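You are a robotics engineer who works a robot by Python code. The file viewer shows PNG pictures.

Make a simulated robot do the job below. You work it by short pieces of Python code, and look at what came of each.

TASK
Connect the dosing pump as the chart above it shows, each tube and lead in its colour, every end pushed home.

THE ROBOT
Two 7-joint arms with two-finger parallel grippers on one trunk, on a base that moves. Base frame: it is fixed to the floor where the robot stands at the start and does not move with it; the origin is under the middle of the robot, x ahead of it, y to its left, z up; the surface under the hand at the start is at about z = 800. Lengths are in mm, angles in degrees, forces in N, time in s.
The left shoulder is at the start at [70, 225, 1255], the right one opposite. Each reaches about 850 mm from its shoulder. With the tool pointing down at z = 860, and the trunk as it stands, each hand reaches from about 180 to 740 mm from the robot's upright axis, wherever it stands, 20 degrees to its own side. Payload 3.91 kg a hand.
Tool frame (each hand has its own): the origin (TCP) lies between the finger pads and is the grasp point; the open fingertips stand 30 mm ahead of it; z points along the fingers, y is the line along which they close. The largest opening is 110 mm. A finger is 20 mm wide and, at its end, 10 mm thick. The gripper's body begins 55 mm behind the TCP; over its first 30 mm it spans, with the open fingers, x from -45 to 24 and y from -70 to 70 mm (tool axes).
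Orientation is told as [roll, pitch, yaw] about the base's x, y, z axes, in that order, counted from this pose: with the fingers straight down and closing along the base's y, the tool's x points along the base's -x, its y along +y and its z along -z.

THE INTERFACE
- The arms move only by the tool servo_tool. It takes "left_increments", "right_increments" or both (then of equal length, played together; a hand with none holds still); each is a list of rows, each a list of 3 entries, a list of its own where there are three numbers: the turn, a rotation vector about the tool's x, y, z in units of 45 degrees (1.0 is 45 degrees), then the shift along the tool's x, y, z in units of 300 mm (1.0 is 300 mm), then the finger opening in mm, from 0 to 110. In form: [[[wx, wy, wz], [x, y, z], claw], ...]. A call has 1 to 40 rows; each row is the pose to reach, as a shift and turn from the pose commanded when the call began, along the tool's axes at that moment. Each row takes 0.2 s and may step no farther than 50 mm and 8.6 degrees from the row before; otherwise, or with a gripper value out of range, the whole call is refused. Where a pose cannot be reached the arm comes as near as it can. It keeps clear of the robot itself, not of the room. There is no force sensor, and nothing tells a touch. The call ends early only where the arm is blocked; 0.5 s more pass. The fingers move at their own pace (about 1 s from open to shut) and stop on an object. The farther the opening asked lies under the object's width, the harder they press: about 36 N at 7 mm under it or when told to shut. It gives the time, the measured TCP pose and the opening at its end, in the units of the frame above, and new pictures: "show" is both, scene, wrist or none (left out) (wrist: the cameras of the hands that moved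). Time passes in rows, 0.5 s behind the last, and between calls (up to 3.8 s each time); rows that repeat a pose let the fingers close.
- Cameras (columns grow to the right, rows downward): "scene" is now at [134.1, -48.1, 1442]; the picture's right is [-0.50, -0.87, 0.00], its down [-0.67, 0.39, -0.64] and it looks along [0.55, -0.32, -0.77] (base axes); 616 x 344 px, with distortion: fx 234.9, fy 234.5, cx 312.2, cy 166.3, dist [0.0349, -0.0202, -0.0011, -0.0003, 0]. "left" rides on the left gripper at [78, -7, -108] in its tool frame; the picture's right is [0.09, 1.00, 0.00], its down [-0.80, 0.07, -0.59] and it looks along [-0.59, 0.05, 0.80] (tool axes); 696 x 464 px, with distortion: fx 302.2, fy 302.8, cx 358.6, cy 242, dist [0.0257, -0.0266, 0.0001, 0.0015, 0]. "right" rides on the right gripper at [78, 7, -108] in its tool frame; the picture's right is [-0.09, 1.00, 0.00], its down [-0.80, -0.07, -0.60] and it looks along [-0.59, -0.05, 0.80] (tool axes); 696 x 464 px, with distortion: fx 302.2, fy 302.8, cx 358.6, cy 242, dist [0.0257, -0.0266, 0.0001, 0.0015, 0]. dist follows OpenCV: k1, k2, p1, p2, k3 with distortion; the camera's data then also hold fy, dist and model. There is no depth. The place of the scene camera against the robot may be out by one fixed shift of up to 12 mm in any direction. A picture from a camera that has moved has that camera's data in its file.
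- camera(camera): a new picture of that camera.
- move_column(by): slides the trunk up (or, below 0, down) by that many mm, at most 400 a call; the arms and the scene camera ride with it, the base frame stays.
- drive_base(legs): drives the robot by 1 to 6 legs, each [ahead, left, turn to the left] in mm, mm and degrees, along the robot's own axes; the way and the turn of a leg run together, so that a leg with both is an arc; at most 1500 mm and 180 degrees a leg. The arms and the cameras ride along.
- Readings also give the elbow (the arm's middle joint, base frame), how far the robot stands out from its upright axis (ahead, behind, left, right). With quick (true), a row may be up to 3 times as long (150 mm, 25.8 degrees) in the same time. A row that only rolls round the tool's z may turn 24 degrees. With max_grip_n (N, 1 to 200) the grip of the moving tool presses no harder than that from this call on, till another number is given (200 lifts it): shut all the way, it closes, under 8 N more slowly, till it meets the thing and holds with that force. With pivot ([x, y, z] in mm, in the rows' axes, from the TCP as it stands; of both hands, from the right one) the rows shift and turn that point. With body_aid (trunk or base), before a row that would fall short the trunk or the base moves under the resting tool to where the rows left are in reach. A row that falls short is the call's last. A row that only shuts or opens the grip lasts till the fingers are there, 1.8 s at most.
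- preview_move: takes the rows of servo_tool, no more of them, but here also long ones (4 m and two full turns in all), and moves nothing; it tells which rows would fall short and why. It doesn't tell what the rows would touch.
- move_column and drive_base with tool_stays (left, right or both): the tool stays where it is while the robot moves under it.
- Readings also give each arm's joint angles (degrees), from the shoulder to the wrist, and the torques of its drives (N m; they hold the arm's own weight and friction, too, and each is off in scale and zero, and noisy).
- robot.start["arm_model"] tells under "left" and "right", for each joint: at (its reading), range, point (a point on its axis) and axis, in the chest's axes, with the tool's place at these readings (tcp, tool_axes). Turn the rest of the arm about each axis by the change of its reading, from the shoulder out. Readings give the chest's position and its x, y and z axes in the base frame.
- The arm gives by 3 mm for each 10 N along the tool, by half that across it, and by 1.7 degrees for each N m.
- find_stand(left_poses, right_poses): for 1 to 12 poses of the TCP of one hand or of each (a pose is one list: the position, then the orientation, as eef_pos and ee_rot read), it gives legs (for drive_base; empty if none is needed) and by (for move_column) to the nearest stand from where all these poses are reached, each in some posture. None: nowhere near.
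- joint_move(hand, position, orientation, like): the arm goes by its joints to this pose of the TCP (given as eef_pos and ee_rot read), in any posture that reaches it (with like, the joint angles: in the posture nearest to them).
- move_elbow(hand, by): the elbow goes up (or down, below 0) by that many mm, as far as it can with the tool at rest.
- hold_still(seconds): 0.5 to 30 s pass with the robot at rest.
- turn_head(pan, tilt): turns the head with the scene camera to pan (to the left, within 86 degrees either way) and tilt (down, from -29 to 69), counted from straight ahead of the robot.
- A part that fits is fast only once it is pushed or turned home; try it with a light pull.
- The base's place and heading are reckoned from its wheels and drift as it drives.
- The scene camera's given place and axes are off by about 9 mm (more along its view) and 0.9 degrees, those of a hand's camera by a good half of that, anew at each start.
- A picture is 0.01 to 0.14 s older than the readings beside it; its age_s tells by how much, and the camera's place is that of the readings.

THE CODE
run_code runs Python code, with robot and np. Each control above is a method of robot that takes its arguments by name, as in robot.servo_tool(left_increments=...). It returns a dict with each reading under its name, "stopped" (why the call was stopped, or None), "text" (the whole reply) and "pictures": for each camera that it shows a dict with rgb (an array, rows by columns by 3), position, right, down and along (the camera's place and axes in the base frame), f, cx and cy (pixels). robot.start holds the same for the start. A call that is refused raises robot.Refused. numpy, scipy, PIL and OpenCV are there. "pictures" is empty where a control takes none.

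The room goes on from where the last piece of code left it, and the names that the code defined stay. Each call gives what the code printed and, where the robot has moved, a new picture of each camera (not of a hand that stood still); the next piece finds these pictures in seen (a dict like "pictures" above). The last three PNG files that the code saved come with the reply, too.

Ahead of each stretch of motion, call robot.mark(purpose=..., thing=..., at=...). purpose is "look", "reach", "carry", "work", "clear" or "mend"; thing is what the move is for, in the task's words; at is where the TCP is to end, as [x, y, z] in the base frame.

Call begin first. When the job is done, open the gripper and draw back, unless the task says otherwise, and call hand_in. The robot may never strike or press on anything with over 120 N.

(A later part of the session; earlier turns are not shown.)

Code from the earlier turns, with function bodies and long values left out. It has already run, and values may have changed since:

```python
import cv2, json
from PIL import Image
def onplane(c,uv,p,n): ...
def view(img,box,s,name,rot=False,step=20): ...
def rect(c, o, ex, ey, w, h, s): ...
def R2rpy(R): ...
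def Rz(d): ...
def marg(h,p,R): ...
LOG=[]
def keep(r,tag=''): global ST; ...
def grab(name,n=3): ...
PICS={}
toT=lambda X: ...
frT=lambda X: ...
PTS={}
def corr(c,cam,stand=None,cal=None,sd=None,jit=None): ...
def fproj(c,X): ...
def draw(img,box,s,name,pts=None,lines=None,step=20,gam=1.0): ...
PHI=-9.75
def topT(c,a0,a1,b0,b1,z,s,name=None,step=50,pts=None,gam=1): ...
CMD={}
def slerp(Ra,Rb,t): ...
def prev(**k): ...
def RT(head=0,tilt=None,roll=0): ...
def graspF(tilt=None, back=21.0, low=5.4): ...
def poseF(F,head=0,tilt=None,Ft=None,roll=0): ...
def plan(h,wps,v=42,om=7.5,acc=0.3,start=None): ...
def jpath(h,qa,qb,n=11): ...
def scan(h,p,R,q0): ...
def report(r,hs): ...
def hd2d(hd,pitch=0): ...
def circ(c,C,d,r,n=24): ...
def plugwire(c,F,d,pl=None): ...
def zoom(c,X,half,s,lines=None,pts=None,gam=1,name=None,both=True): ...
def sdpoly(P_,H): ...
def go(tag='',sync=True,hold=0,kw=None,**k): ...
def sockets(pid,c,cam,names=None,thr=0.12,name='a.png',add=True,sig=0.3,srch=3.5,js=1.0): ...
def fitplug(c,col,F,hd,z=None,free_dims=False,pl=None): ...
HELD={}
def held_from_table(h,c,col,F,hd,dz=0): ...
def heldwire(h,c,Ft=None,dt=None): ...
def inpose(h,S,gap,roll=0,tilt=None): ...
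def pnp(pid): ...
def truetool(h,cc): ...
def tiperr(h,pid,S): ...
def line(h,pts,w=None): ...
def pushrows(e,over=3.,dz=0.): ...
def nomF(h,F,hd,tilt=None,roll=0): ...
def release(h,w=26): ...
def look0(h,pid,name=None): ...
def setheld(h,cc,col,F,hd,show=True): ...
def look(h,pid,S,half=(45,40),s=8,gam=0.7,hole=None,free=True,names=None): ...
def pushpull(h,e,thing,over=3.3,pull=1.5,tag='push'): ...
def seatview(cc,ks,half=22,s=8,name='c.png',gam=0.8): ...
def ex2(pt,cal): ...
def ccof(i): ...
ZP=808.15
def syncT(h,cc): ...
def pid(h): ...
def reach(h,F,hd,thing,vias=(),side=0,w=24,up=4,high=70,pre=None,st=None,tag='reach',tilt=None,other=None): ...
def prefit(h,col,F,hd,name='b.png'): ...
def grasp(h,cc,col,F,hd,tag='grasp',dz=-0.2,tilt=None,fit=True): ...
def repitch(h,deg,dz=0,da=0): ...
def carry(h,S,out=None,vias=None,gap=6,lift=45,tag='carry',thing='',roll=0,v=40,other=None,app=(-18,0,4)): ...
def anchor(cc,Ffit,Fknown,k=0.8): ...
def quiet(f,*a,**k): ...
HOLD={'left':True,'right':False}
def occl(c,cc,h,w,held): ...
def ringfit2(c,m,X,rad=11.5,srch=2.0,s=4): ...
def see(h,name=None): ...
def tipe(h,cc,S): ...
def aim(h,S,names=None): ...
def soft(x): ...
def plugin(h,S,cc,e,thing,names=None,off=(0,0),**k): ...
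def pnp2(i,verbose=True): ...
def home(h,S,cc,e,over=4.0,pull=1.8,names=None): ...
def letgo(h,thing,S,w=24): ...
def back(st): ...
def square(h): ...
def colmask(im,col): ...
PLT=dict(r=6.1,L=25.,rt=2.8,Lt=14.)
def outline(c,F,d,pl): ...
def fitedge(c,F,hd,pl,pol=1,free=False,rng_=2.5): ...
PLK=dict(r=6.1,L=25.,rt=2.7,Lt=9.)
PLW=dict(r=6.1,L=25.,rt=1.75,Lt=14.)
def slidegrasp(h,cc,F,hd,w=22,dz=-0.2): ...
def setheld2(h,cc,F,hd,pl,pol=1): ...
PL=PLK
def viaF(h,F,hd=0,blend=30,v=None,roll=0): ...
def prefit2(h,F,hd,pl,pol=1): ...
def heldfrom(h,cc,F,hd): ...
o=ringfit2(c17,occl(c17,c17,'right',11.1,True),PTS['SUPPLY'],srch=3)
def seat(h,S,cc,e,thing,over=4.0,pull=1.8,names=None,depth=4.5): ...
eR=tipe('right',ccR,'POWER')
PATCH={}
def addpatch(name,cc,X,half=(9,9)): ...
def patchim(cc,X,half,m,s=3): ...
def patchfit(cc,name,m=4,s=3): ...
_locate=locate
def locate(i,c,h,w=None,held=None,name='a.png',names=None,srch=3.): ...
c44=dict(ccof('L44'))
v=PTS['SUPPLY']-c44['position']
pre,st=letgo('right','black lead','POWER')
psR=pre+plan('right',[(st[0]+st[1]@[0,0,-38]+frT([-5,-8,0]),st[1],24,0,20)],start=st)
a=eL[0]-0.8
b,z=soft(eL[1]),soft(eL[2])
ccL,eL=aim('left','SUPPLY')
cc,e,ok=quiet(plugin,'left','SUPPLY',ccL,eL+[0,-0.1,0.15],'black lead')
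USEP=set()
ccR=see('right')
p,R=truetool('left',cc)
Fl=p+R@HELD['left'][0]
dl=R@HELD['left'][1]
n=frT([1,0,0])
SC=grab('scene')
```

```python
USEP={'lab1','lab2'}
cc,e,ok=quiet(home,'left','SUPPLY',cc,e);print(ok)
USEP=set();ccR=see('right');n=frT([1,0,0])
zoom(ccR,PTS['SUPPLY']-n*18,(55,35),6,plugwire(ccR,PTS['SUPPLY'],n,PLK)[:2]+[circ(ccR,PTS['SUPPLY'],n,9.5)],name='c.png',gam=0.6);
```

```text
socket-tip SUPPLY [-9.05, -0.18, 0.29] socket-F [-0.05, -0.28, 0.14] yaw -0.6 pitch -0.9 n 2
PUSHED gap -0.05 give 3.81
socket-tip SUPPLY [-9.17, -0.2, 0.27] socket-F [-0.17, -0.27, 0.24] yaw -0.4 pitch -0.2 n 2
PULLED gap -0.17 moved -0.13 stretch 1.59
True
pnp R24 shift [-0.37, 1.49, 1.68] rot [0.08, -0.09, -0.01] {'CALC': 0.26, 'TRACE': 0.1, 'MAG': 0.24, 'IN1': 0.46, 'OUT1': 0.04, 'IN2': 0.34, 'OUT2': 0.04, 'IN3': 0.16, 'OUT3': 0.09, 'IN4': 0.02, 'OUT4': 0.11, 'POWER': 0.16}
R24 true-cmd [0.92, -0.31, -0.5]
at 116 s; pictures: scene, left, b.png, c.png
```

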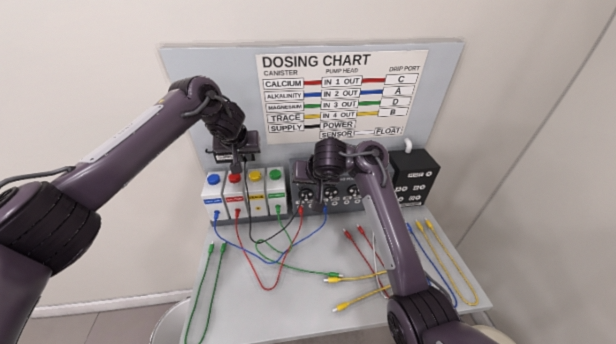

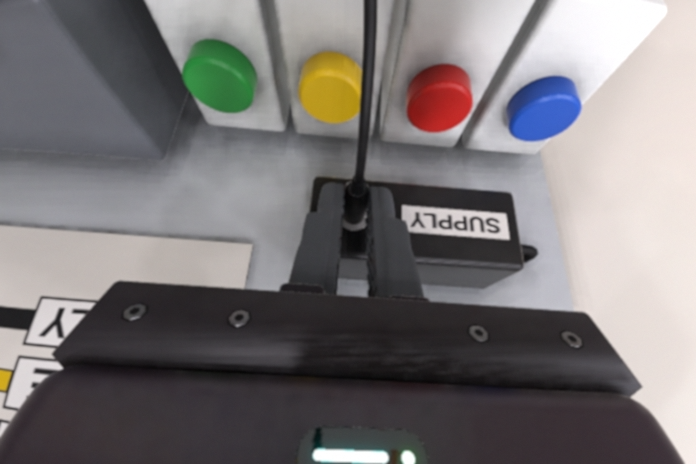

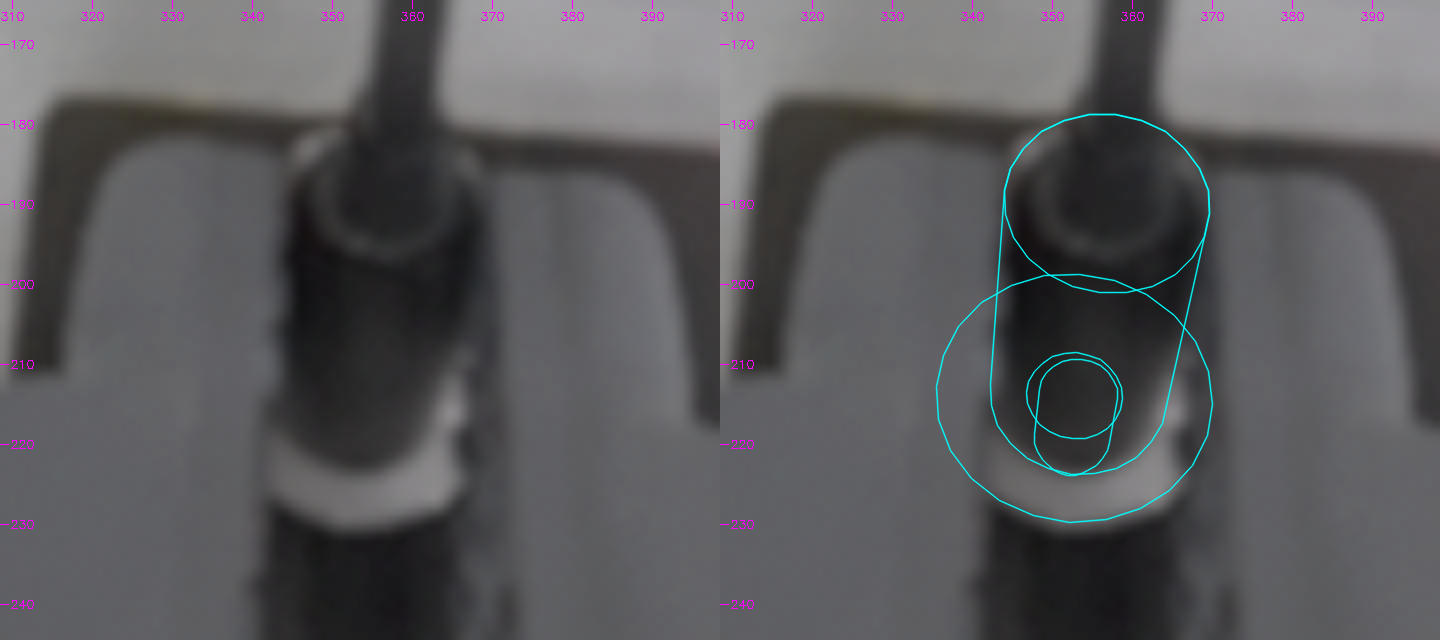

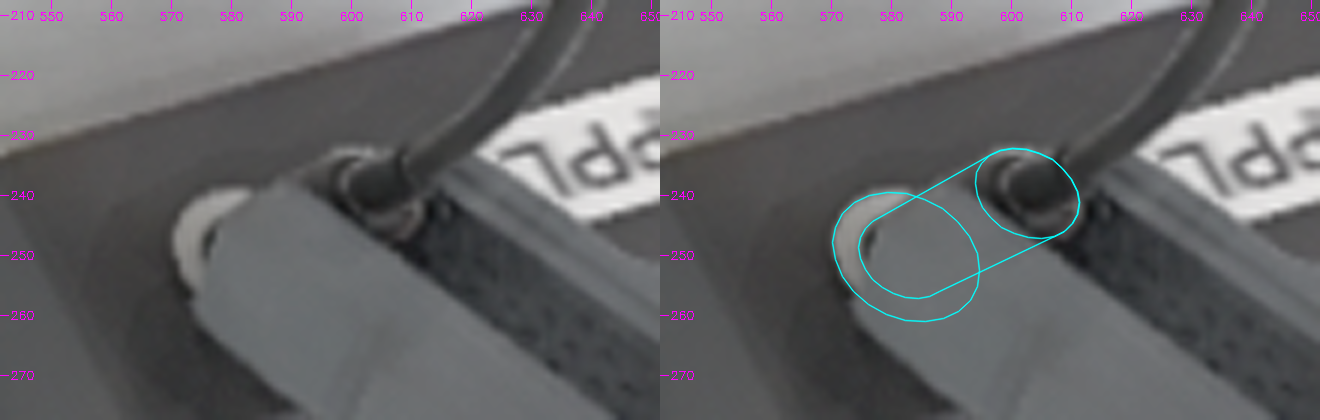

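```python
def margT(h,F,hd,sb=-141.,turn=0,sa_=52.,tilt=32,cz=1255):
    p,R=poseF(F,hd,tilt);Z=Rz(PHI-0.2+turn);c=frT([sa_,sb,cz])
    b,q=marg(h,(p-c)@Z,Z.T@R);return round(b),(None if q is None else np.round(q).astype(int).tolist())
print('right G1 here',[ (hd,margT('right',[525,-268,ZP],hd)) for hd in(-100,-90,-80)])
for t in(0,10,15,20): print('turn',t,'right G4',margT('right',[664,64,ZP],-3,turn=t),'left G3',margT('left',[666,100,ZP],-3,turn=t))
print('shift -40 right G4',margT('right',[664,64,ZP],-3,sb=-40))
for sb in(-400,-450):
    print('stand',sb)
    for h,nm,F,hd in(('left','Y2',[512,-238,ZP],82),('left','TRACE',[742,-45,871],0),('left','G1',[525,-268,ZP],-100),('left','OUT4',[742,-461,859],0),('left','SENSOR',[742,-461,967],0),('left','B3',[665,-504,ZP],2),('left','Y3',[672,-580,ZP],0),('left','Y3h',[672,-580,ZP],-12),('left','W1',[703,-436,ZP],-22),('right','Y1',[440,-248,ZP],105),('right','R4',[674,-374,ZP],15),('right','IN4',[742,-423,859],0),('right','OUT4',[742,-461,859],0)):
        print('   ',h,nm,margT(h,F,hd,sb=sb))
```

```text
right G1 here [(-100, (-99, None)), (-90, (0, [26, 7, -47, 80, -3, -115, 131])), (-80, (3, [25, 10, -51, 85, -2, -112, 124]))]
turn 0 right G4 (-99, None) left G3 (45, [54, 50, -77, 88, -39, -33, 103])
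turn 10 right G4 (11, [49, -12, -63, 44, -19, -68, 91]) left G3 (43, [59, 35, -80, 78, -41, -32, 98])
turn 15 right G4 (18, [51, -5, -64, 50, -33, -68, 107]) left G3 (43, [38, 21, -46, 72, -41, -47, 66])
turn 20 right G4 (25, [48, 2, -60, 57, -36, -71, 111]) left G3 (42, [62, 19, -83, 66, -41, -29, 93])
shift -40 right G4 (17, [45, -6, -64, 57, -24, -67, 88])
stand -400
    left Y2 (2, [21, 15, -47, 90, -3, -113, 125])
    left TRACE (38, [66, 51, -77, 70, -46, -18, 98])
    left G1 (29, [69, 47, -94, 83, -55, 18, 25])
    left OUT4 (19, [61, -4, -65, 45, -44, -54, 100])
    left SENSOR (18, [66, -5, -51, 51, -63, -64, 108])
    left B3 (18, [45, -5, -64, 57, -24, -67, 87])
    left Y3 (1, [51, -22, -64, 33, -16, -60, 80])
    left Y3h (7, [51, -16, -66, 41, -24, -55, 78])
    left W1 (35, [62, 12, -83, 62, -42, -33, 96])
    right Y1 (32, [64, 13, -94, 82, -52, -2, 46])
    right R4 (37, [58, 14, -80, 70, -43, -43, 103])
    right IN4 (33, [58, 10, -64, 59, -49, -52, 103])
    right OUT4 (34, [44, 11, -42, 67, -38, -63, 76])
stand -450
    left Y2 (4, [19, 22, -47, 95, 6, -111, 115])
    left TRACE (40, [30, 17, 17, 67, -41, -64, 21])
    left G1 (28, [69, 51, -95, 81, -56, 21, 19])
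    left OUT4 (28, [64, 5, -73, 53, -51, -47, 112])
    left SENSOR (20, [48, -3, -32, 68, -41, -81, 72])
    left B3 (27, [49, 4, -68, 64, -39, -63, 105])
    left Y3 (13, [48, -10, -65, 50, -23, -64, 86])
    left Y3h (18, [54, -5, -73, 52, -37, -52, 95])
    left W1 (42, [61, 20, -82, 68, -42, -31, 95])
    right Y1 (26, [62, 3, -91, 73, -54, -4, 45])
    right R4 (29, [54, 6, -73, 63, -41, -48, 95])
    right IN4 (25, [60, 2, -65, 52, -46, -53, 102])
    right OUT4 (31, [64, 8, -73, 57, -52, -46, 112])
at 116 s; pictures: none, as the robot has not moved
```

```python
def margP(h,p,R,sb=-141.,turn=0,sa_=52.,cz=1255):
    Z=Rz(PHI-0.2+turn);c=frT([sa_,sb,cz]);b,q=marg(h,(p-c)@Z,Z.T@R);return round(b),(None if q is None else np.round(q).astype(int).tolist())
for ro in(0,-20,-30,-40): print(ro,margP('left',*poseF([746,-343,859],0,roll=ro)))
for ro in(0,15,30): print(ro,margP('right',*poseF([746,-45,871],0,roll=ro)))
SC=grab('scene');ccS=corr(SC,'scene',1,jit=PICS['S1']['jit'])
topT(ccS,470,570,-330,-190,ZP,8,'b.png',step=10)
print(fitplug(ccS,'green',[524,-268,ZP],-100)[:3],fitplug(ccS,'yellow',[512,-238,ZP],82)[:3])
```

```text
0 (-99, None)
-20 (-99, None)
-30 (6, [62, -17, -68, 26, -28, -23, 106])
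-40 (12, [59, -11, -69, 34, -24, -16, 111])
0 (12, [57, -11, -54, 41, -29, -61, 80])
15 (22, [63, -1, -71, 48, -43, -37, 112])
30 (30, [58, 7, -67, 56, -36, -27, 113])
(array([ 510.7, -267.6,  808.1]), -125.5, 0.396) (array([ 512.5, -239.8,  808.1]), 86.9, 0.186)
at 116 s; pictures: b.png
```

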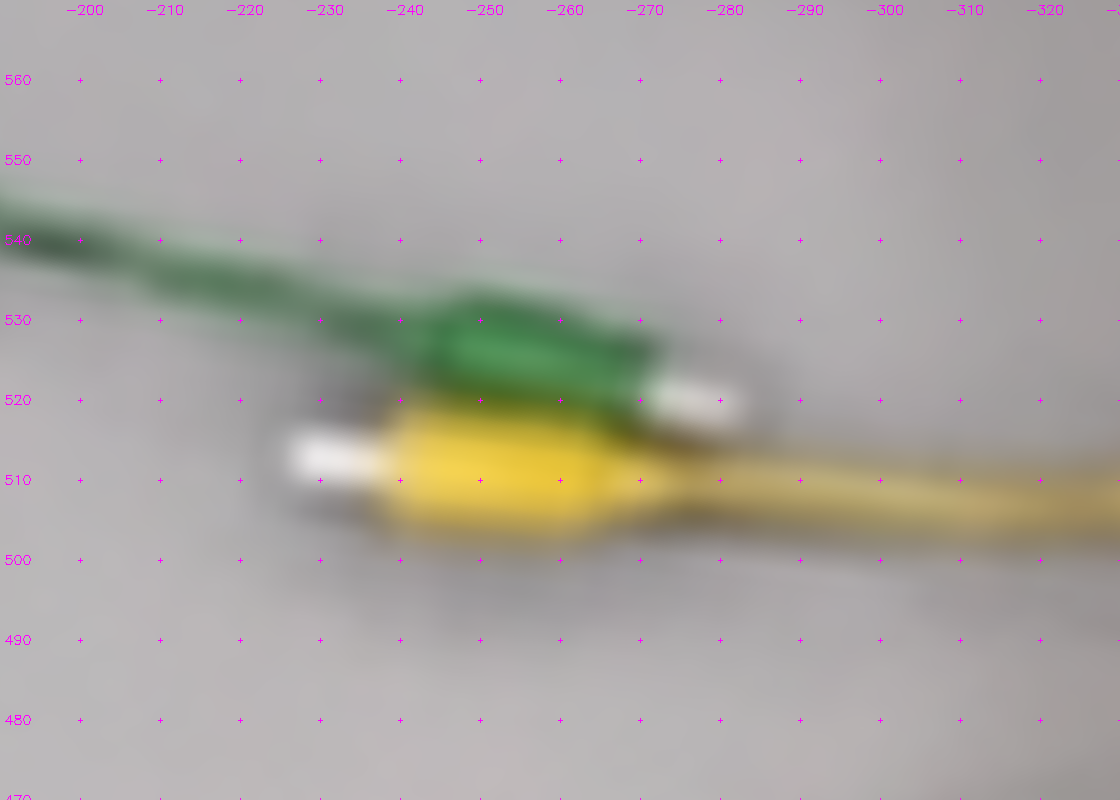

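```python
PL=PLT;USEP=set();syncT('right',ccR)
pre,st=letgo('left','black lead','SUPPLY')
pk,Rk=poseF([600,-490,950],15)
psR=plan('right',[(CMD['right'][0]+frT([-45,-50,5]),RT(0),24,30),(pk,Rk,24)])
robot.mark(purpose="clear",thing="black lead",at=back(st)[0].tolist())
FG1=np.array([522.3,-270,ZP]);hG1=-103.
pg,Rg=poseF(FG1,hG1);pb=pg-hd2d(hG1)*29+hd2d(hG1+90)*3
pv,Rv=poseF([640,-90,1030],-35)
psL=pre+plan('left',[back(st),(pv,Rv,18,60),(pb+[0,0,95],Rg,13,30),(pb+[0,0,20],Rg,13,0,22)],start=st)
robot.mark(purpose="reach",thing="green tube",at=pg.tolist())
r=go('preG1',sync=False,left=psL,right=psR)
cc=see('left');o=fitplug(cc,'green',FG1,hG1);print(o,fitplug(cc,'yellow',[512,-239,ZP],85))
topT(cc,480,580,-310,-170,ZP,7,'b.png',step=10)
ccR=see('right');syncT('right',ccR);seatview(ccR,['POWER','IN2'],22,8)
```

```text
PREVIEW right hand would fall short: row 6, 7, 8, 9, 10, 11, 12, 13, 14, 15, 16, 17, 18, 19, 20, 21, 22 (row 6: the arm would meet the robot's body; short by 38.0 mm and 2.0 degrees; another posture of the arm reaches the last pose; with body_aid the robot looks for a place from which the rows are in reach)
Traceback (most recent call last):
  File "code74", line 12, in <module>
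    r=go('preG1',sync=False,left=psL,right=psR)
  File "code22", line 9, in go
    print('PREVIEW',pv['text']);raise RuntimeError('would fall short')
                                ^^^^^^^^^^^^^^^^^^^^^^^^^^^^^^^^^^^^^^
RuntimeError: would fall short
at 116 s; pictures: scene
```

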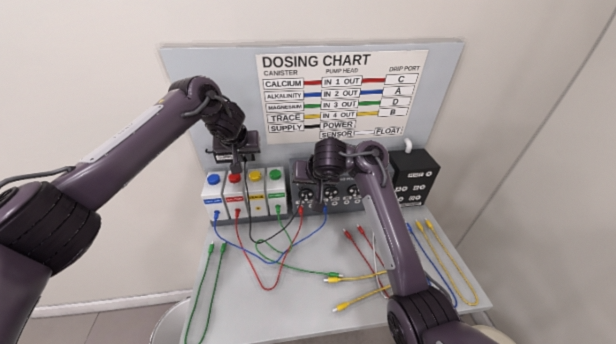

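```python
print(ST['right_joint angles'],toT(ST['right_elbow']))
for F,hd in(([640,-470,950],0),([660,-450,930],30),([620,-430,930],50),([600,-430,930],70),([560,-420,920],80),([660,-500,930],20),([640,-480,900],45)):
    pk,Rk=poseF(F,hd)
    ps=plan('right',[(CMD['right'][0]+frT([-25,-60,0]),RT(5),24,40),(pk,Rk,24)])
    print(F,hd,prev(right=ps)['text'][:200])
```

```text
[38.9, -3.1, -6.6, 83.6, -73.3, -82.1, 86.7] [ 319.9 -342.6 1033.2]
[640, -470, 950] 0 every row is in reach
[660, -450, 930] 30 every row is in reach
[620, -430, 930] 50 every row is in reach
[600, -430, 930] 70 every row is in reach
[560, -420, 920] 80 every row is in reach
[660, -500, 930] 20 every row is in reach
[640, -480, 900] 45 every row is in reach
at 116 s; pictures: scene
```

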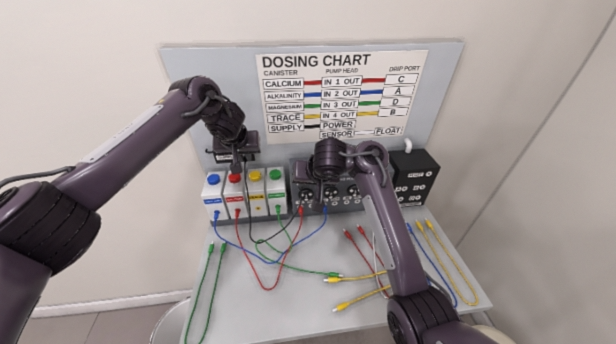

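```python
pk,Rk=poseF([590,-455,925],62)
psR=plan('right',[(CMD['right'][0]+frT([-25,-60,0]),RT(5),24,40),(pk,Rk,24)])
py,Ry=poseF([510,-239,ZP],85)
nxt=plan('right',[(py+[0,0,60],Ry,24),(py,Ry,24)],start=(pk,Rk,24));t=prev(right=psR+nxt)['text'];print(t[:300])
assert 'every row' in t
r=go('preG1',sync=False,left=psL,right=psR)
cc=see('left');o=fitplug(cc,'green',FG1,hG1);print(o,fitplug(cc,'yellow',[512,-239,ZP],85))
topT(cc,480,580,-310,-170,ZP,7,'b.png',step=10)
ccR=see('right');syncT('right',ccR)
```

```text
every row is in reach
PREVIEW right hand would fall short: row 11, 12, 13, 14, 15, 16, 17, 18, 19, 20, 21, 22 (row 11: joint 6 at its end (1 is at the shoulder); short by 5.0 mm and 1.0 degrees; another posture of the arm reaches the last pose; with body_aid the robot looks for a place from which the rows are in reach)
Traceback (most recent call last):
  File "code76", line 7, in <module>
    r=go('preG1',sync=False,left=psL,right=psR)
  File "code22", line 9, in go
    print('PREVIEW',pv['text']);raise RuntimeError('would fall short')
                                ^^^^^^^^^^^^^^^^^^^^^^^^^^^^^^^^^^^^^^
RuntimeError: would fall short
at 116 s; pictures: scene
```

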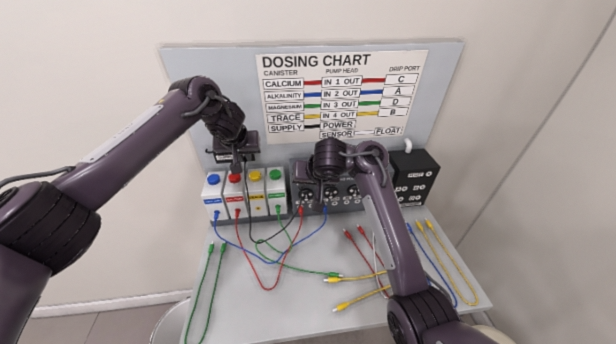

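```python
pk,Rk=poseF([575,-440,930],62)
o=scan('right',pk,Rk,[70,55,-85,90,-60,0,70])
for q,m,el in o[::max(1,len(o)//8)]: print('    ',np.round(q),round(m),np.round(el+[0,0,1255]))
qk=max(o,key=lambda t:min(t[1],28)-0.02*abs(t[0][2]+80))[0];print(qk)
jpath('right',ST['right_joint angles'],qk,11)
```

```text
[ 121.   69. -144.   97.  -36.   25.   61.] 3 [ 177. -499. 1304.]
     [ 112.   72. -131.   97.  -43.   23.   58.] 16 [ 171. -504. 1284.]
     [ 102.   74. -117.   96.  -48.   22.   55.] 30 [ 167. -506. 1268.]
     [  91.   75. -104.   95.  -52.   20.   52.] 32 [ 165. -507. 1253.]
     [ 80.  75. -91.  95. -55.  18.  50.] 29 [ 163. -508. 1239.]
     [ 65.  74. -73.  94. -61.  15.  48.] 23 [ 161. -507. 1220.]
     [ 55.  72. -59.  93. -65.  13.  46.] 19 [ 160. -504. 1203.]
     [ 45.  70. -46.  92. -69.   9.  43.] 15 [ 159. -500. 1184.]
     [ 37.  66. -32.  90. -75.   5.  41.] 9 [ 160. -492. 1159.]
     [ 31.  60. -20.  89. -82.  -1.  38.] 2 [ 163. -479. 1131.]
[ 79.8  74.8 -90.5  94.6 -55.5  17.9  50.4]
0.0 tcp [ 686.6 -201.8 1022.7] wrist [ 582.6 -234.6 1178.2] elbow [ 324.1 -342.9 1033.3] z [ 0.6  0.2 -0.8]
0.1 tcp [ 700.4 -199.8 1046.9] wrist [ 583.4 -238.1 1191.6] elbow [ 338.8 -380.8 1048. ] z [ 0.6  0.2 -0.8]
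0.2 tcp [ 707.2 -201.  1059.3] wrist [ 583.8 -245.7 1196.8] elbow [ 348.7 -418.5 1066.7] z [ 0.7  0.2 -0.7]
0.3 tcp [ 708.6 -208.9 1060.3] wrist [ 584.5 -259.5 1195. ] elbow [ 353.1 -455.5 1088.4] z [ 0.7  0.3 -0.7]
0.4 tcp [ 705.5 -225.6 1051.9] wrist [ 585.4 -281.1 1188.2] elbow [ 351.6 -491.1 1112.2] z [ 0.6  0.3 -0.7]
0.5 tcp [ 698.  -252.4 1036.7] wrist [ 585.5 -311.3 1178.1] elbow [ 343.8 -524.9 1137. ] z [ 0.6  0.3 -0.7]
0.6 tcp [ 685.1 -288.5 1018.1] wrist [ 583.4 -349.8 1166.4] elbow [ 329.7 -556.1 1161.6] z [ 0.5  0.3 -0.8]
0.7 tcp [ 665.6 -331.7  998.9] wrist [ 576.9 -395.7 1154.3] elbow [ 309.4 -584.3 1185. ] z [ 0.5  0.3 -0.8]
0.8 tcp [ 638.5 -378.4  981.2] wrist [ 564.3 -447.  1142.1] elbow [ 283.3 -608.9 1206. ] z [ 0.4  0.4 -0.8]
0.9 tcp [ 603.6 -424.3  966.5] wrist [ 543.8 -500.9 1129.8] elbow [ 252.1 -629.3 1223.6] z [ 0.3  0.4 -0.9]
1.0 tcp [ 561.7 -465.1  955.4] wrist [ 514.4 -554.1 1116.4] elbow [ 216.5 -644.9 1237. ] z [ 0.2  0.5 -0.8]
at 116 s; pictures: none, as the robot has not moved
```

```python
robot.mark(purpose="clear",thing="black lead",at=back(st)[0].tolist())
r=go('relK1',sync=False,left=pre)
robot.mark(purpose="reach",thing="yellow tube",at=pk.tolist())
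r=keep(robot.joint_move(hand='right',position=pk.tolist(),orientation=R2rpy(Rk).tolist(),like=[80,75,-91,95,-55,18,50]),'jR2')
CMD['right']=(pk,Rk);report(r,['right'])
robot.mark(purpose="reach",thing="green tube",at=pg.tolist())
r=go('preG1',sync=False,left=psL[2:])
cc=see('left');o=fitplug(cc,'green',FG1,hG1);print(o,fitplug(cc,'yellow',[512,-239,ZP],85))
topT(cc,480,580,-310,-170,ZP,7,'b.png',step=10)
ccR=see('right');syncT('right',ccR)
```

```text
relK1 rows 2
stopped None t 116.6 chest z 1253.9
left tcpT [ 788.7  -26.2 1057.9] act-cmd [1.53, 1.19, -0.0] rot [-0.13, 0.19, -0.27] read-cam [-0.4 -1.6 -1.4] w 24.3 q [84, 14, -68, 49, -71, -33, 112]
  | left joints allow a turn about the tool's z of: [330.0, -220.0]
stopped None t 120.4 chest z 1254.1
right tcpT [ 562.7 -466.6  955.9] act-cmd [1.0, -1.49, 0.56] rot [-0.01, 0.02, 0.08] read-cam [-0.6  1.7  1.4] w 24.1 q [75, 75, -84, 95, -58, 17, 50]
preG1 rows 20
stopped None t 125.5 chest z 1257.8
left tcpT [ 537.4 -216.1  854.1] act-cmd [-0.74, -1.34, 0.63] rot [-0.42, 0.22, -0.22] read-cam [ 0.1  0.3 -1.8] w 13.3 q [69, 14, -91, 70, -56, 8, 39]
  | left joints allow a turn about the tool's z of: [250.0, -150.0]
pnp L50 shift [-0.45, -1.19, -1.85] rot [0.03, 0.04, 0.0] {'IN3': 0.06, 'OUT3': 0.09, 'IN4': 0.12}
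L50 true-cmd [-1.23, -2.5, -1.26]
(array([ 521.7, -270.1,  808.1]), -105.2, 0.081, array([ 6.1, 25. ])) (array([ 519.2, -223. ,  808.1]), 65.5, 0.402, array([ 6.1, 25. ]))
pnp R25 shift [-0.56, 1.53, 1.72] rot [0.06, 0.17, 0.06] {'TRACE': 0.1, 'IN3': 0.12, 'OUT3': 0.02, 'IN4': 0.02, 'OUT4': 0.1, 'SENSOR': 1.36, 'A': 0.18, 'C': 0.08}
R25 true-cmd [0.08, 0.14, 2.22]
at 126 s; pictures: scene, right, left, b.png
```

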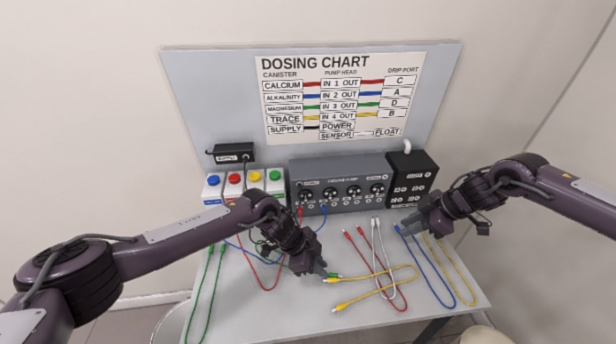

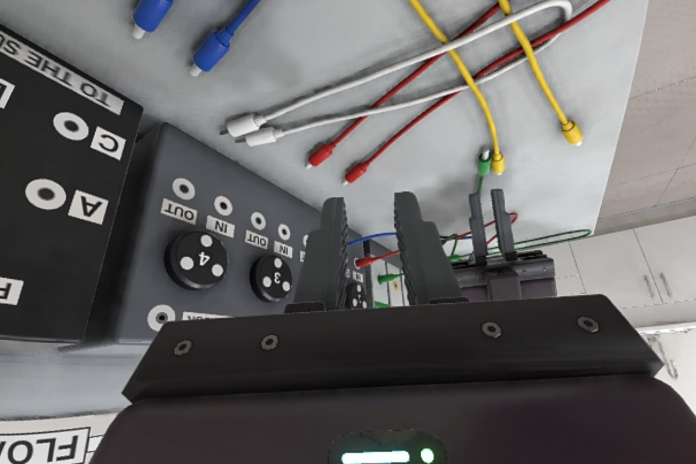

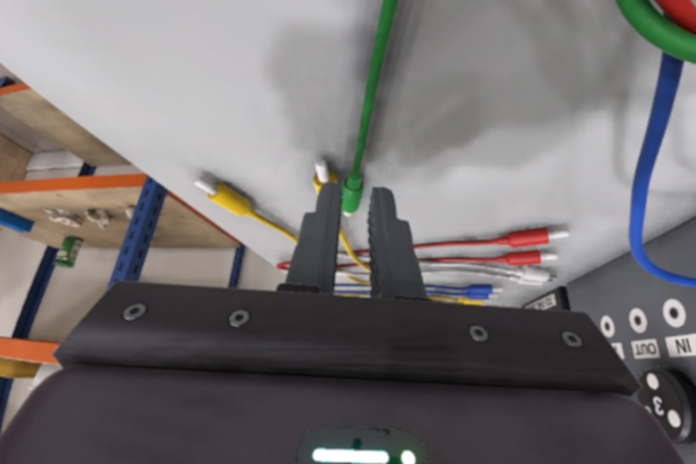

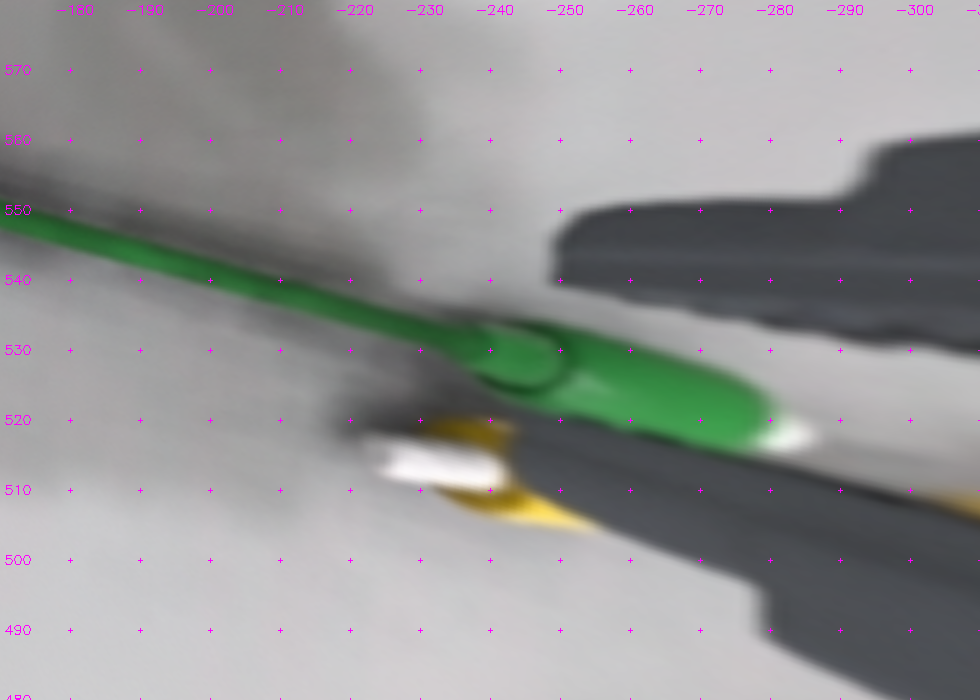

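```python
syncT('left',cc);FG1,hG1=o[:2]
pg,Rg=poseF(FG1,hG1);lat=hd2d(hG1+90);pb=pg-hd2d(hG1)*30+lat*3+[0,0,0.2]
ps=plan('left',[(pb+[0,0,8],Rg,13,4,15),(pb,Rg,13,0,8)]);ps+=[(pb+lat*t,Rg,13) for t in(1,4,8,12,15,16)]
robot.mark(purpose="mend",thing="green tube's plug lying against the yellow one",at=(pb+lat*16).tolist())
r=go('nudge',sync=False,left=ps)
cc=see('left');o=fitplug(cc,'green',FG1+[16,-3,0],hG1+5);print(o)
topT(cc,480,580,-310,-170,ZP,7,'b.png',step=10,pts=[o[0]])
```

```text
nudge rows 9
stopped None t 127.6 chest z 1257.8
left tcpT [ 557.6 -215.2  835.1] act-cmd [2.27, 3.48, 1.39] rot [-0.25, 0.45, 0.08] read-cam [-0.4 -1.3 -0.9] w 13.3 q [69, 10, -93, 60, -56, 13, 33]
  | left joints allow a turn about the tool's z of: [250.0, -180.0]
pnp L51 shift [-0.58, -1.19, 0.11] rot [-0.01, -0.0, -0.02] {'IN3': 0.03, 'OUT3': 0.03}
L51 true-cmd [1.66, 2.29, 1.63]
(array([ 536.2, -273.5,  808.1]), -105.3, 0.292, array([ 6.1, 25. ]))
at 128 s; pictures: scene, left, b.png
```

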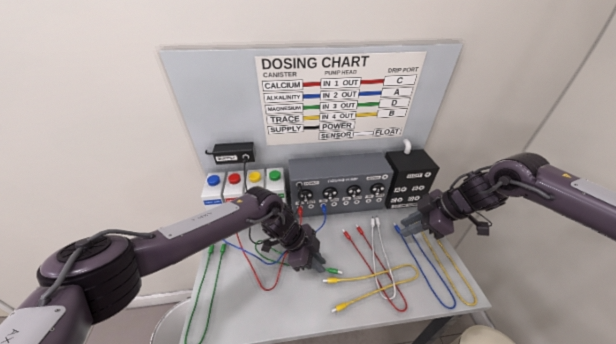

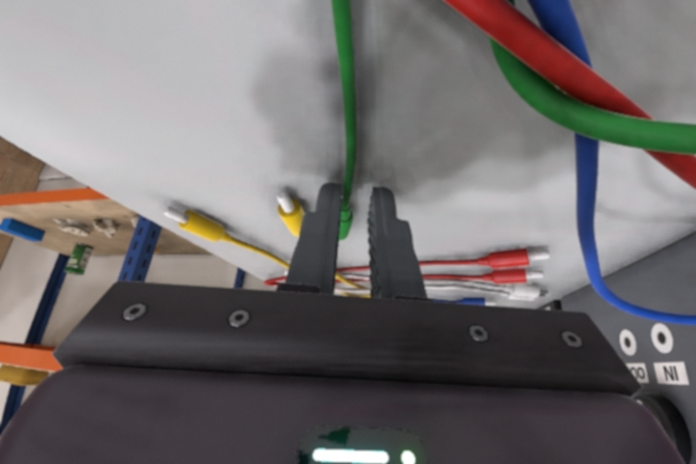

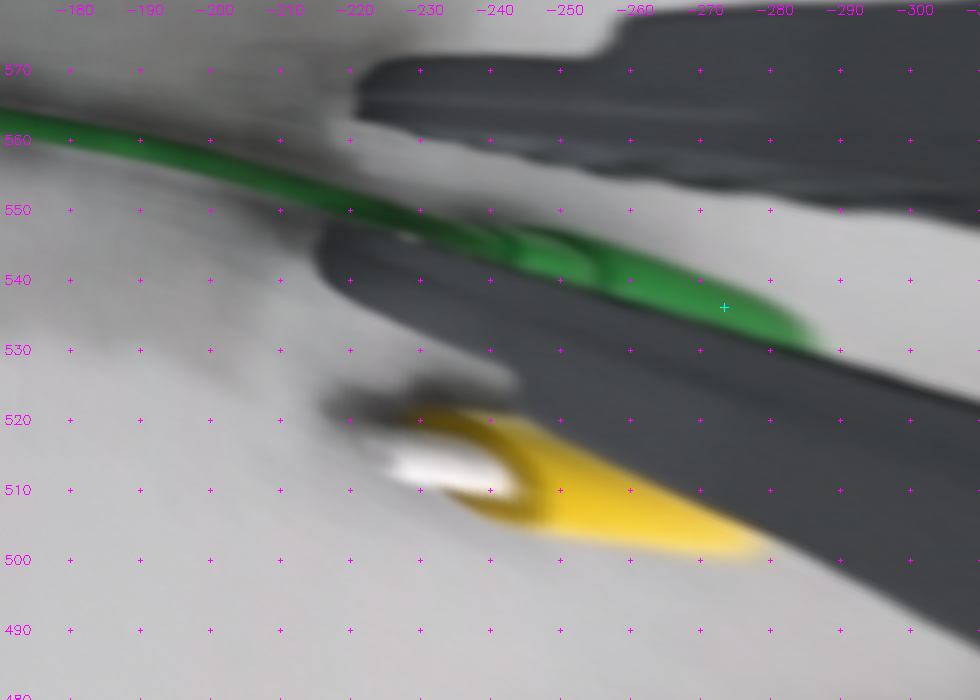

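```python
syncT('left',cc);FG1=np.array([533.5,-272,ZP]);hG1=-108.
pg,Rg=poseF(FG1,hG1);p0,R0_=CMD['left'];pb=pg-hd2d(hG1)*19+hd2d(hG1+90)*1.5+[0,0,1]
robot.mark(purpose="reach",thing="green tube",at=pg.tolist())
r=go('slide',sync=False,left=[(p0+(pb-p0)*t,slerp(R0_,Rg,t),21) for t in(0.05,0.2,0.6,1)])
cc=see('left');o=fitplug(cc,'green',FG1,hG1);print(o)
zoom(cc,frT(o[0])-hd2d(o[1])*8,(70,55),5,plugwire(cc,frT(o[0]),hd2d(o[1])),name='b.png',gam=0.7);
```

```text
slide rows 4
stopped None t 128.8 chest z 1257.8
left tcpT [ 550.  -227.6  833.7] act-cmd [0.45, -0.2, -0.78] rot [-0.1, 0.1, 0.0] read-cam [-0.5  0.1  0.3] w 21.5 q [69, 8, -94, 58, -56, 14, 32]
  | left joints allow a turn about the tool's z of: [250.0, -180.0]
pnp L52 shift [-0.48, -1.33, 0.44] rot [0.01, -0.01, -0.0] {'OUT3': 0.06, 'IN4': 0.07}
L52 true-cmd [-0.02, -1.51, -0.36]
(array([ 535. , -273.7,  808.1]), -102.9, 0.103, array([ 6.1, 25. ]))
at 129 s; pictures: scene, left, b.png
```

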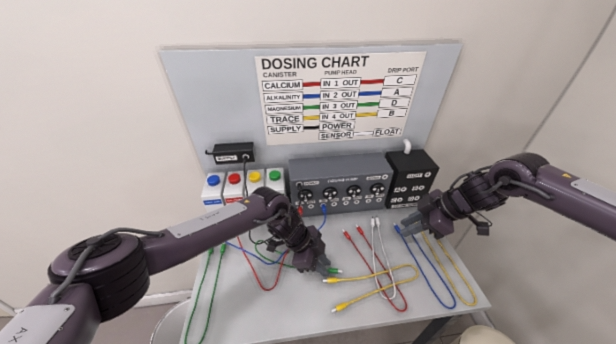

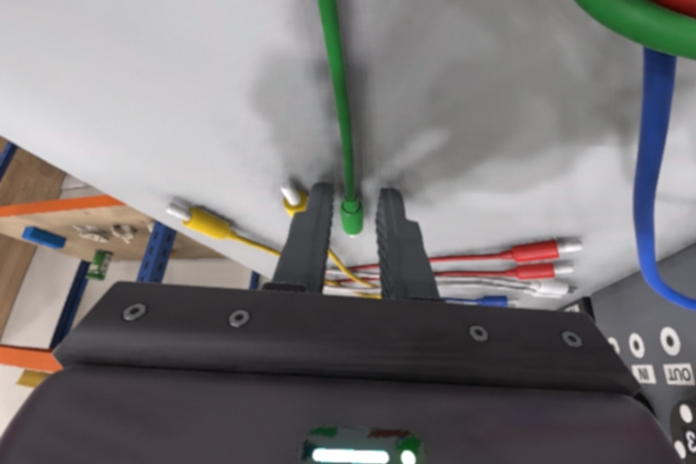

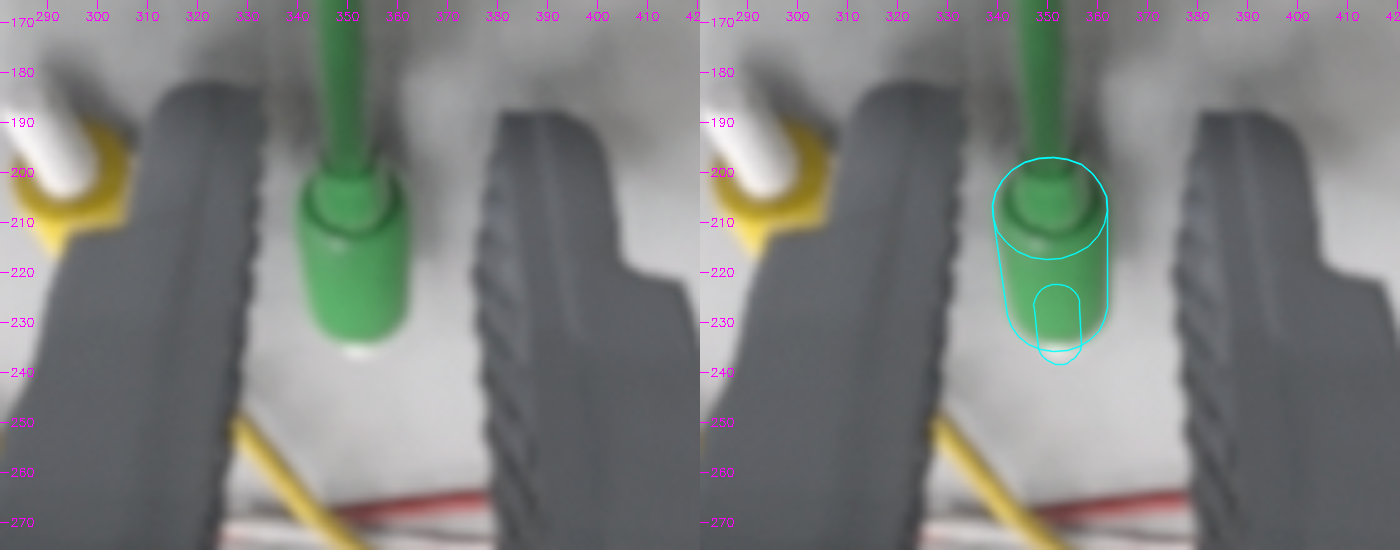

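```python
cs=corr(grab('scene'),'scene',1,jit=PICS['S1']['jit'])
topT(cs,380,800,-680,140,805,1.6,'a.png')
cl=grab('left')
Image.fromarray(cl['rgb']).save('c.png')
F=np.array([535.3,-272.3,ZP]);hd=-102.9
zoom(cc,frT(F)-hd2d(hd)*8,(70,55),5,plugwire(cc,frT(F),hd2d(hd)),name='b.png',gam=0.7)
print(PLT,PLK,PLW,PL)
print(toT(truetool('left',cc)[0]),toT(CMD['left'][0]),toT(poseF(F,hd)[0]))
```

```text
{'r': 6.1, 'L': 25.0, 'rt': 2.8, 'Lt': 14.0} {'r': 6.1, 'L': 25.0, 'rt': 2.7, 'Lt': 9.0} {'r': 6.1, 'L': 25.0, 'rt': 1.75, 'Lt': 14.0} {'r': 6.1, 'L': 25.0, 'rt': 2.8, 'Lt': 14.0}
[ 549.6 -228.9  834.1] [ 549.6 -227.4  834.5] [ 541.6 -244.6  833.5]
at 129 s; pictures: a.png, c.png, b.png
```

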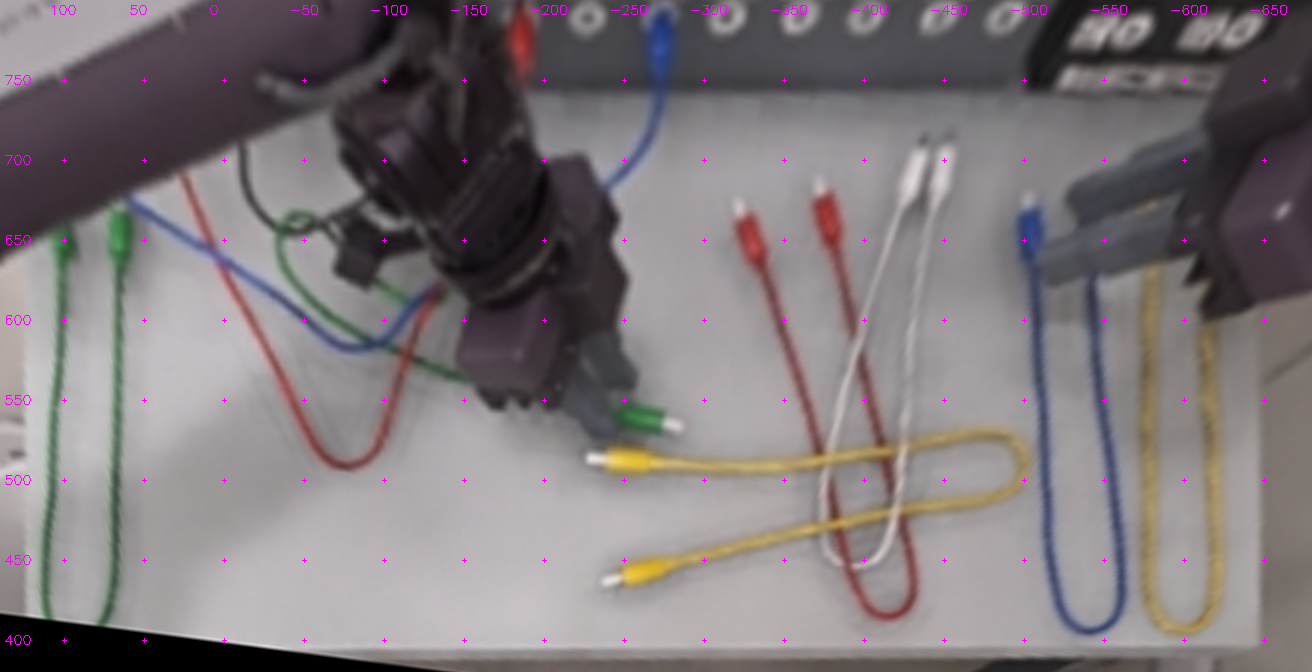

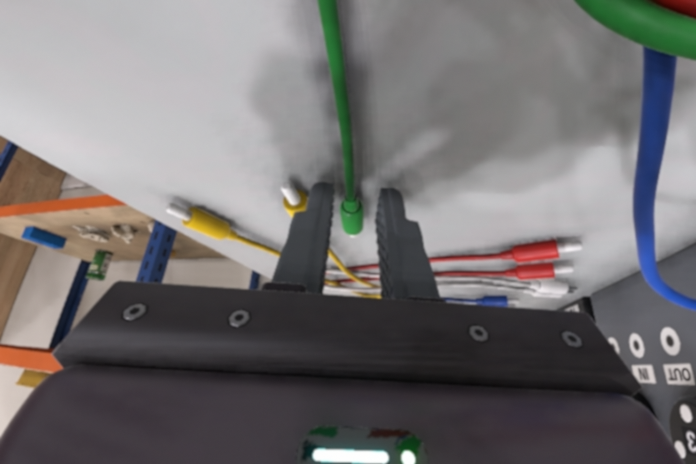

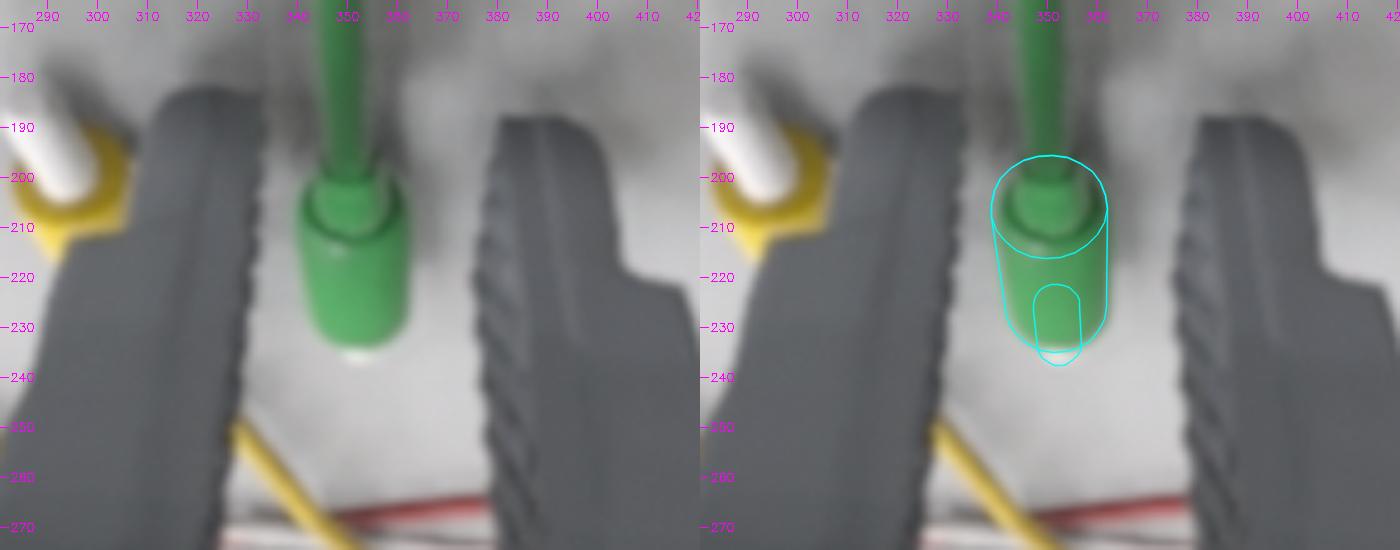

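```python
F=np.array([536.6,-272.4,ZP]);hd=-102.9
pg,Rg=poseF(F,hd)
robot.mark(purpose="reach",thing="green tube, free end",at=pg.tolist())
cc=slidegrasp('left',cc,F,hd,w=20)
setheld('left',cc,'green',F,hd);HOLD['left']=True
```

```text
grasp rows 9
stopped None t 131.1 chest z 1253.1
left tcpT [ 541.8 -242.8  835.8] act-cmd [-1.13, 1.94, 2.49] rot [-0.32, 0.43, -0.08] read-cam [ 1.5 -0.4 -2.2] w 11.5 q [69, 8, -94, 63, -53, 10, 40]
  | left joints allow a turn about the tool's z of: [250.0, -170.0]
pnp L53 shift [0.26, -0.38, -0.86] rot [0.05, 0.02, 0.02] {'OUT3': 0.02, 'IN4': 0.1}
L53 true-cmd [-0.84, 1.59, 1.52]
held (array([ 535.1, -272.5,  808.1]), -102.1, 0.082) Ft [-11.3  -0.1  38.7] dt [-0.845, 0.015, 0.535]
at 131 s; pictures: scene, left, b.png
```

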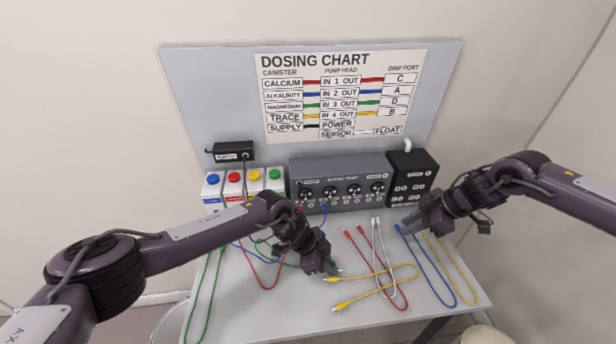

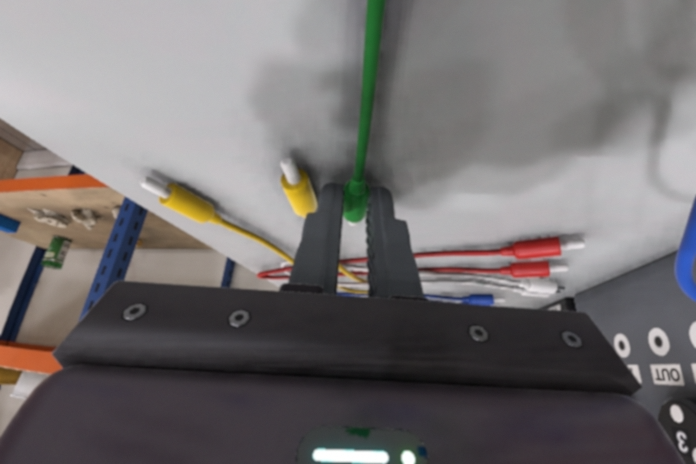

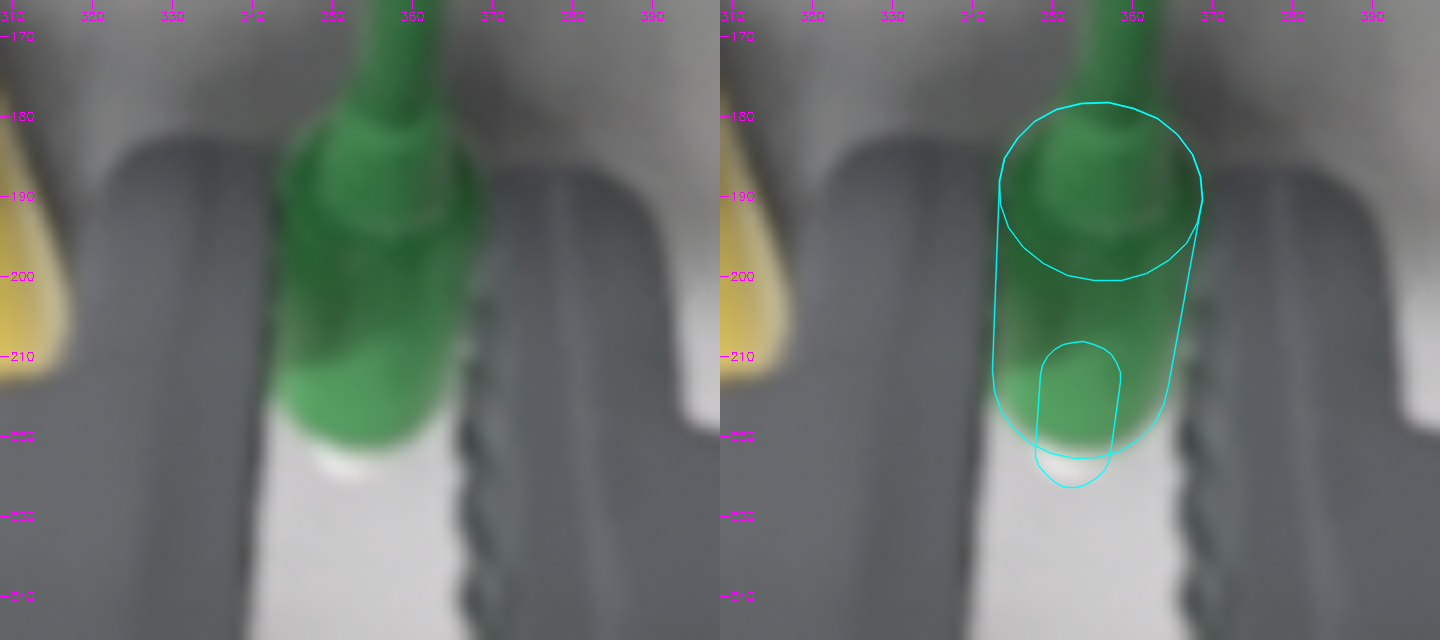

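```python
square('left');repitch('left',-1,dz=-0.25)
print(graspF(32))
syncT('left',cc)
v=[viaF('left',[575,-290,875],-60,30,roll=-18),viaF('left',[660,-332,872],-14,30,roll=-36)]
p1,R1_=inpose('left',PTS['IN3'],4,-40);p0,R0_=CMD['left']
wps=[(p0+[0,0,40],R0_,2,20,28)]+v+[(p1+frT([-18,0,4]),R1_,2,14,26),(p1,R1_,2,0,10)]
ps=plan('left',wps,v=40);print(len(ps));print(prev(left=ps)['text'][:600])
```

```text
held now [-10.9  -0.2  39.3] [-0.835, -0.005, 0.55]
[-10.7   0.   36.5]
20
every row is in reach
at 131 s; pictures: scene
```

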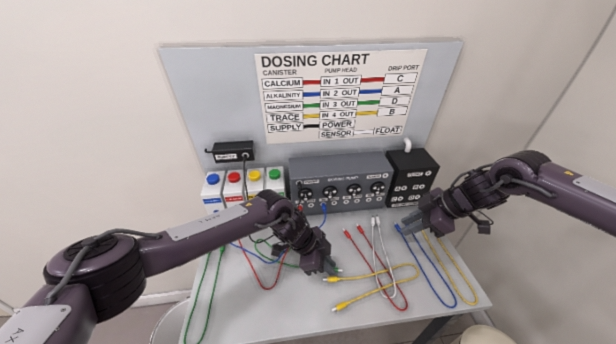

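```python
print(HELD)
# earlier left-hand grasp pictures
idx=[i for i,(t,r) in enumerate(LOG) if t=='grasp' and r.get('pictures') and 'left' in r['pictures']]
tiles=[]
for i in idx[-6:]:
    r=LOG[i][1];im=r['pictures']['left']['rgb'];tiles.append(draw(im,(325,170,390,240),6,None,step=10,gam=0.7));print(i,r['left_width'],r['time_s'],toT(r['left_eef_pos']))
while len(tiles)%3: tiles.append(tiles[0]*0)
Image.fromarray(np.vstack([np.hstack(tiles[j:j+3]) for j in range(0,len(tiles),3)])).save('a.png')
```

```text
{'left': (array([-10.9,  -0.2,  39.3]), array([-0.8, -0. ,  0.5])), 'right': (array([-10.2,  -0.3,  36. ]), array([-0.8, -0. ,  0.5]))}
26 11.3 58.0 [ 699.6 -133.9  833.1]
36 11.5 75.6 [ 558.6 -286.8  833.2]
47 11.4 101.4 [684.3 -47.3 833. ]
63 11.5 131.1 [ 543.3 -243.2  833.6]
at 131 s; pictures: a.png
```

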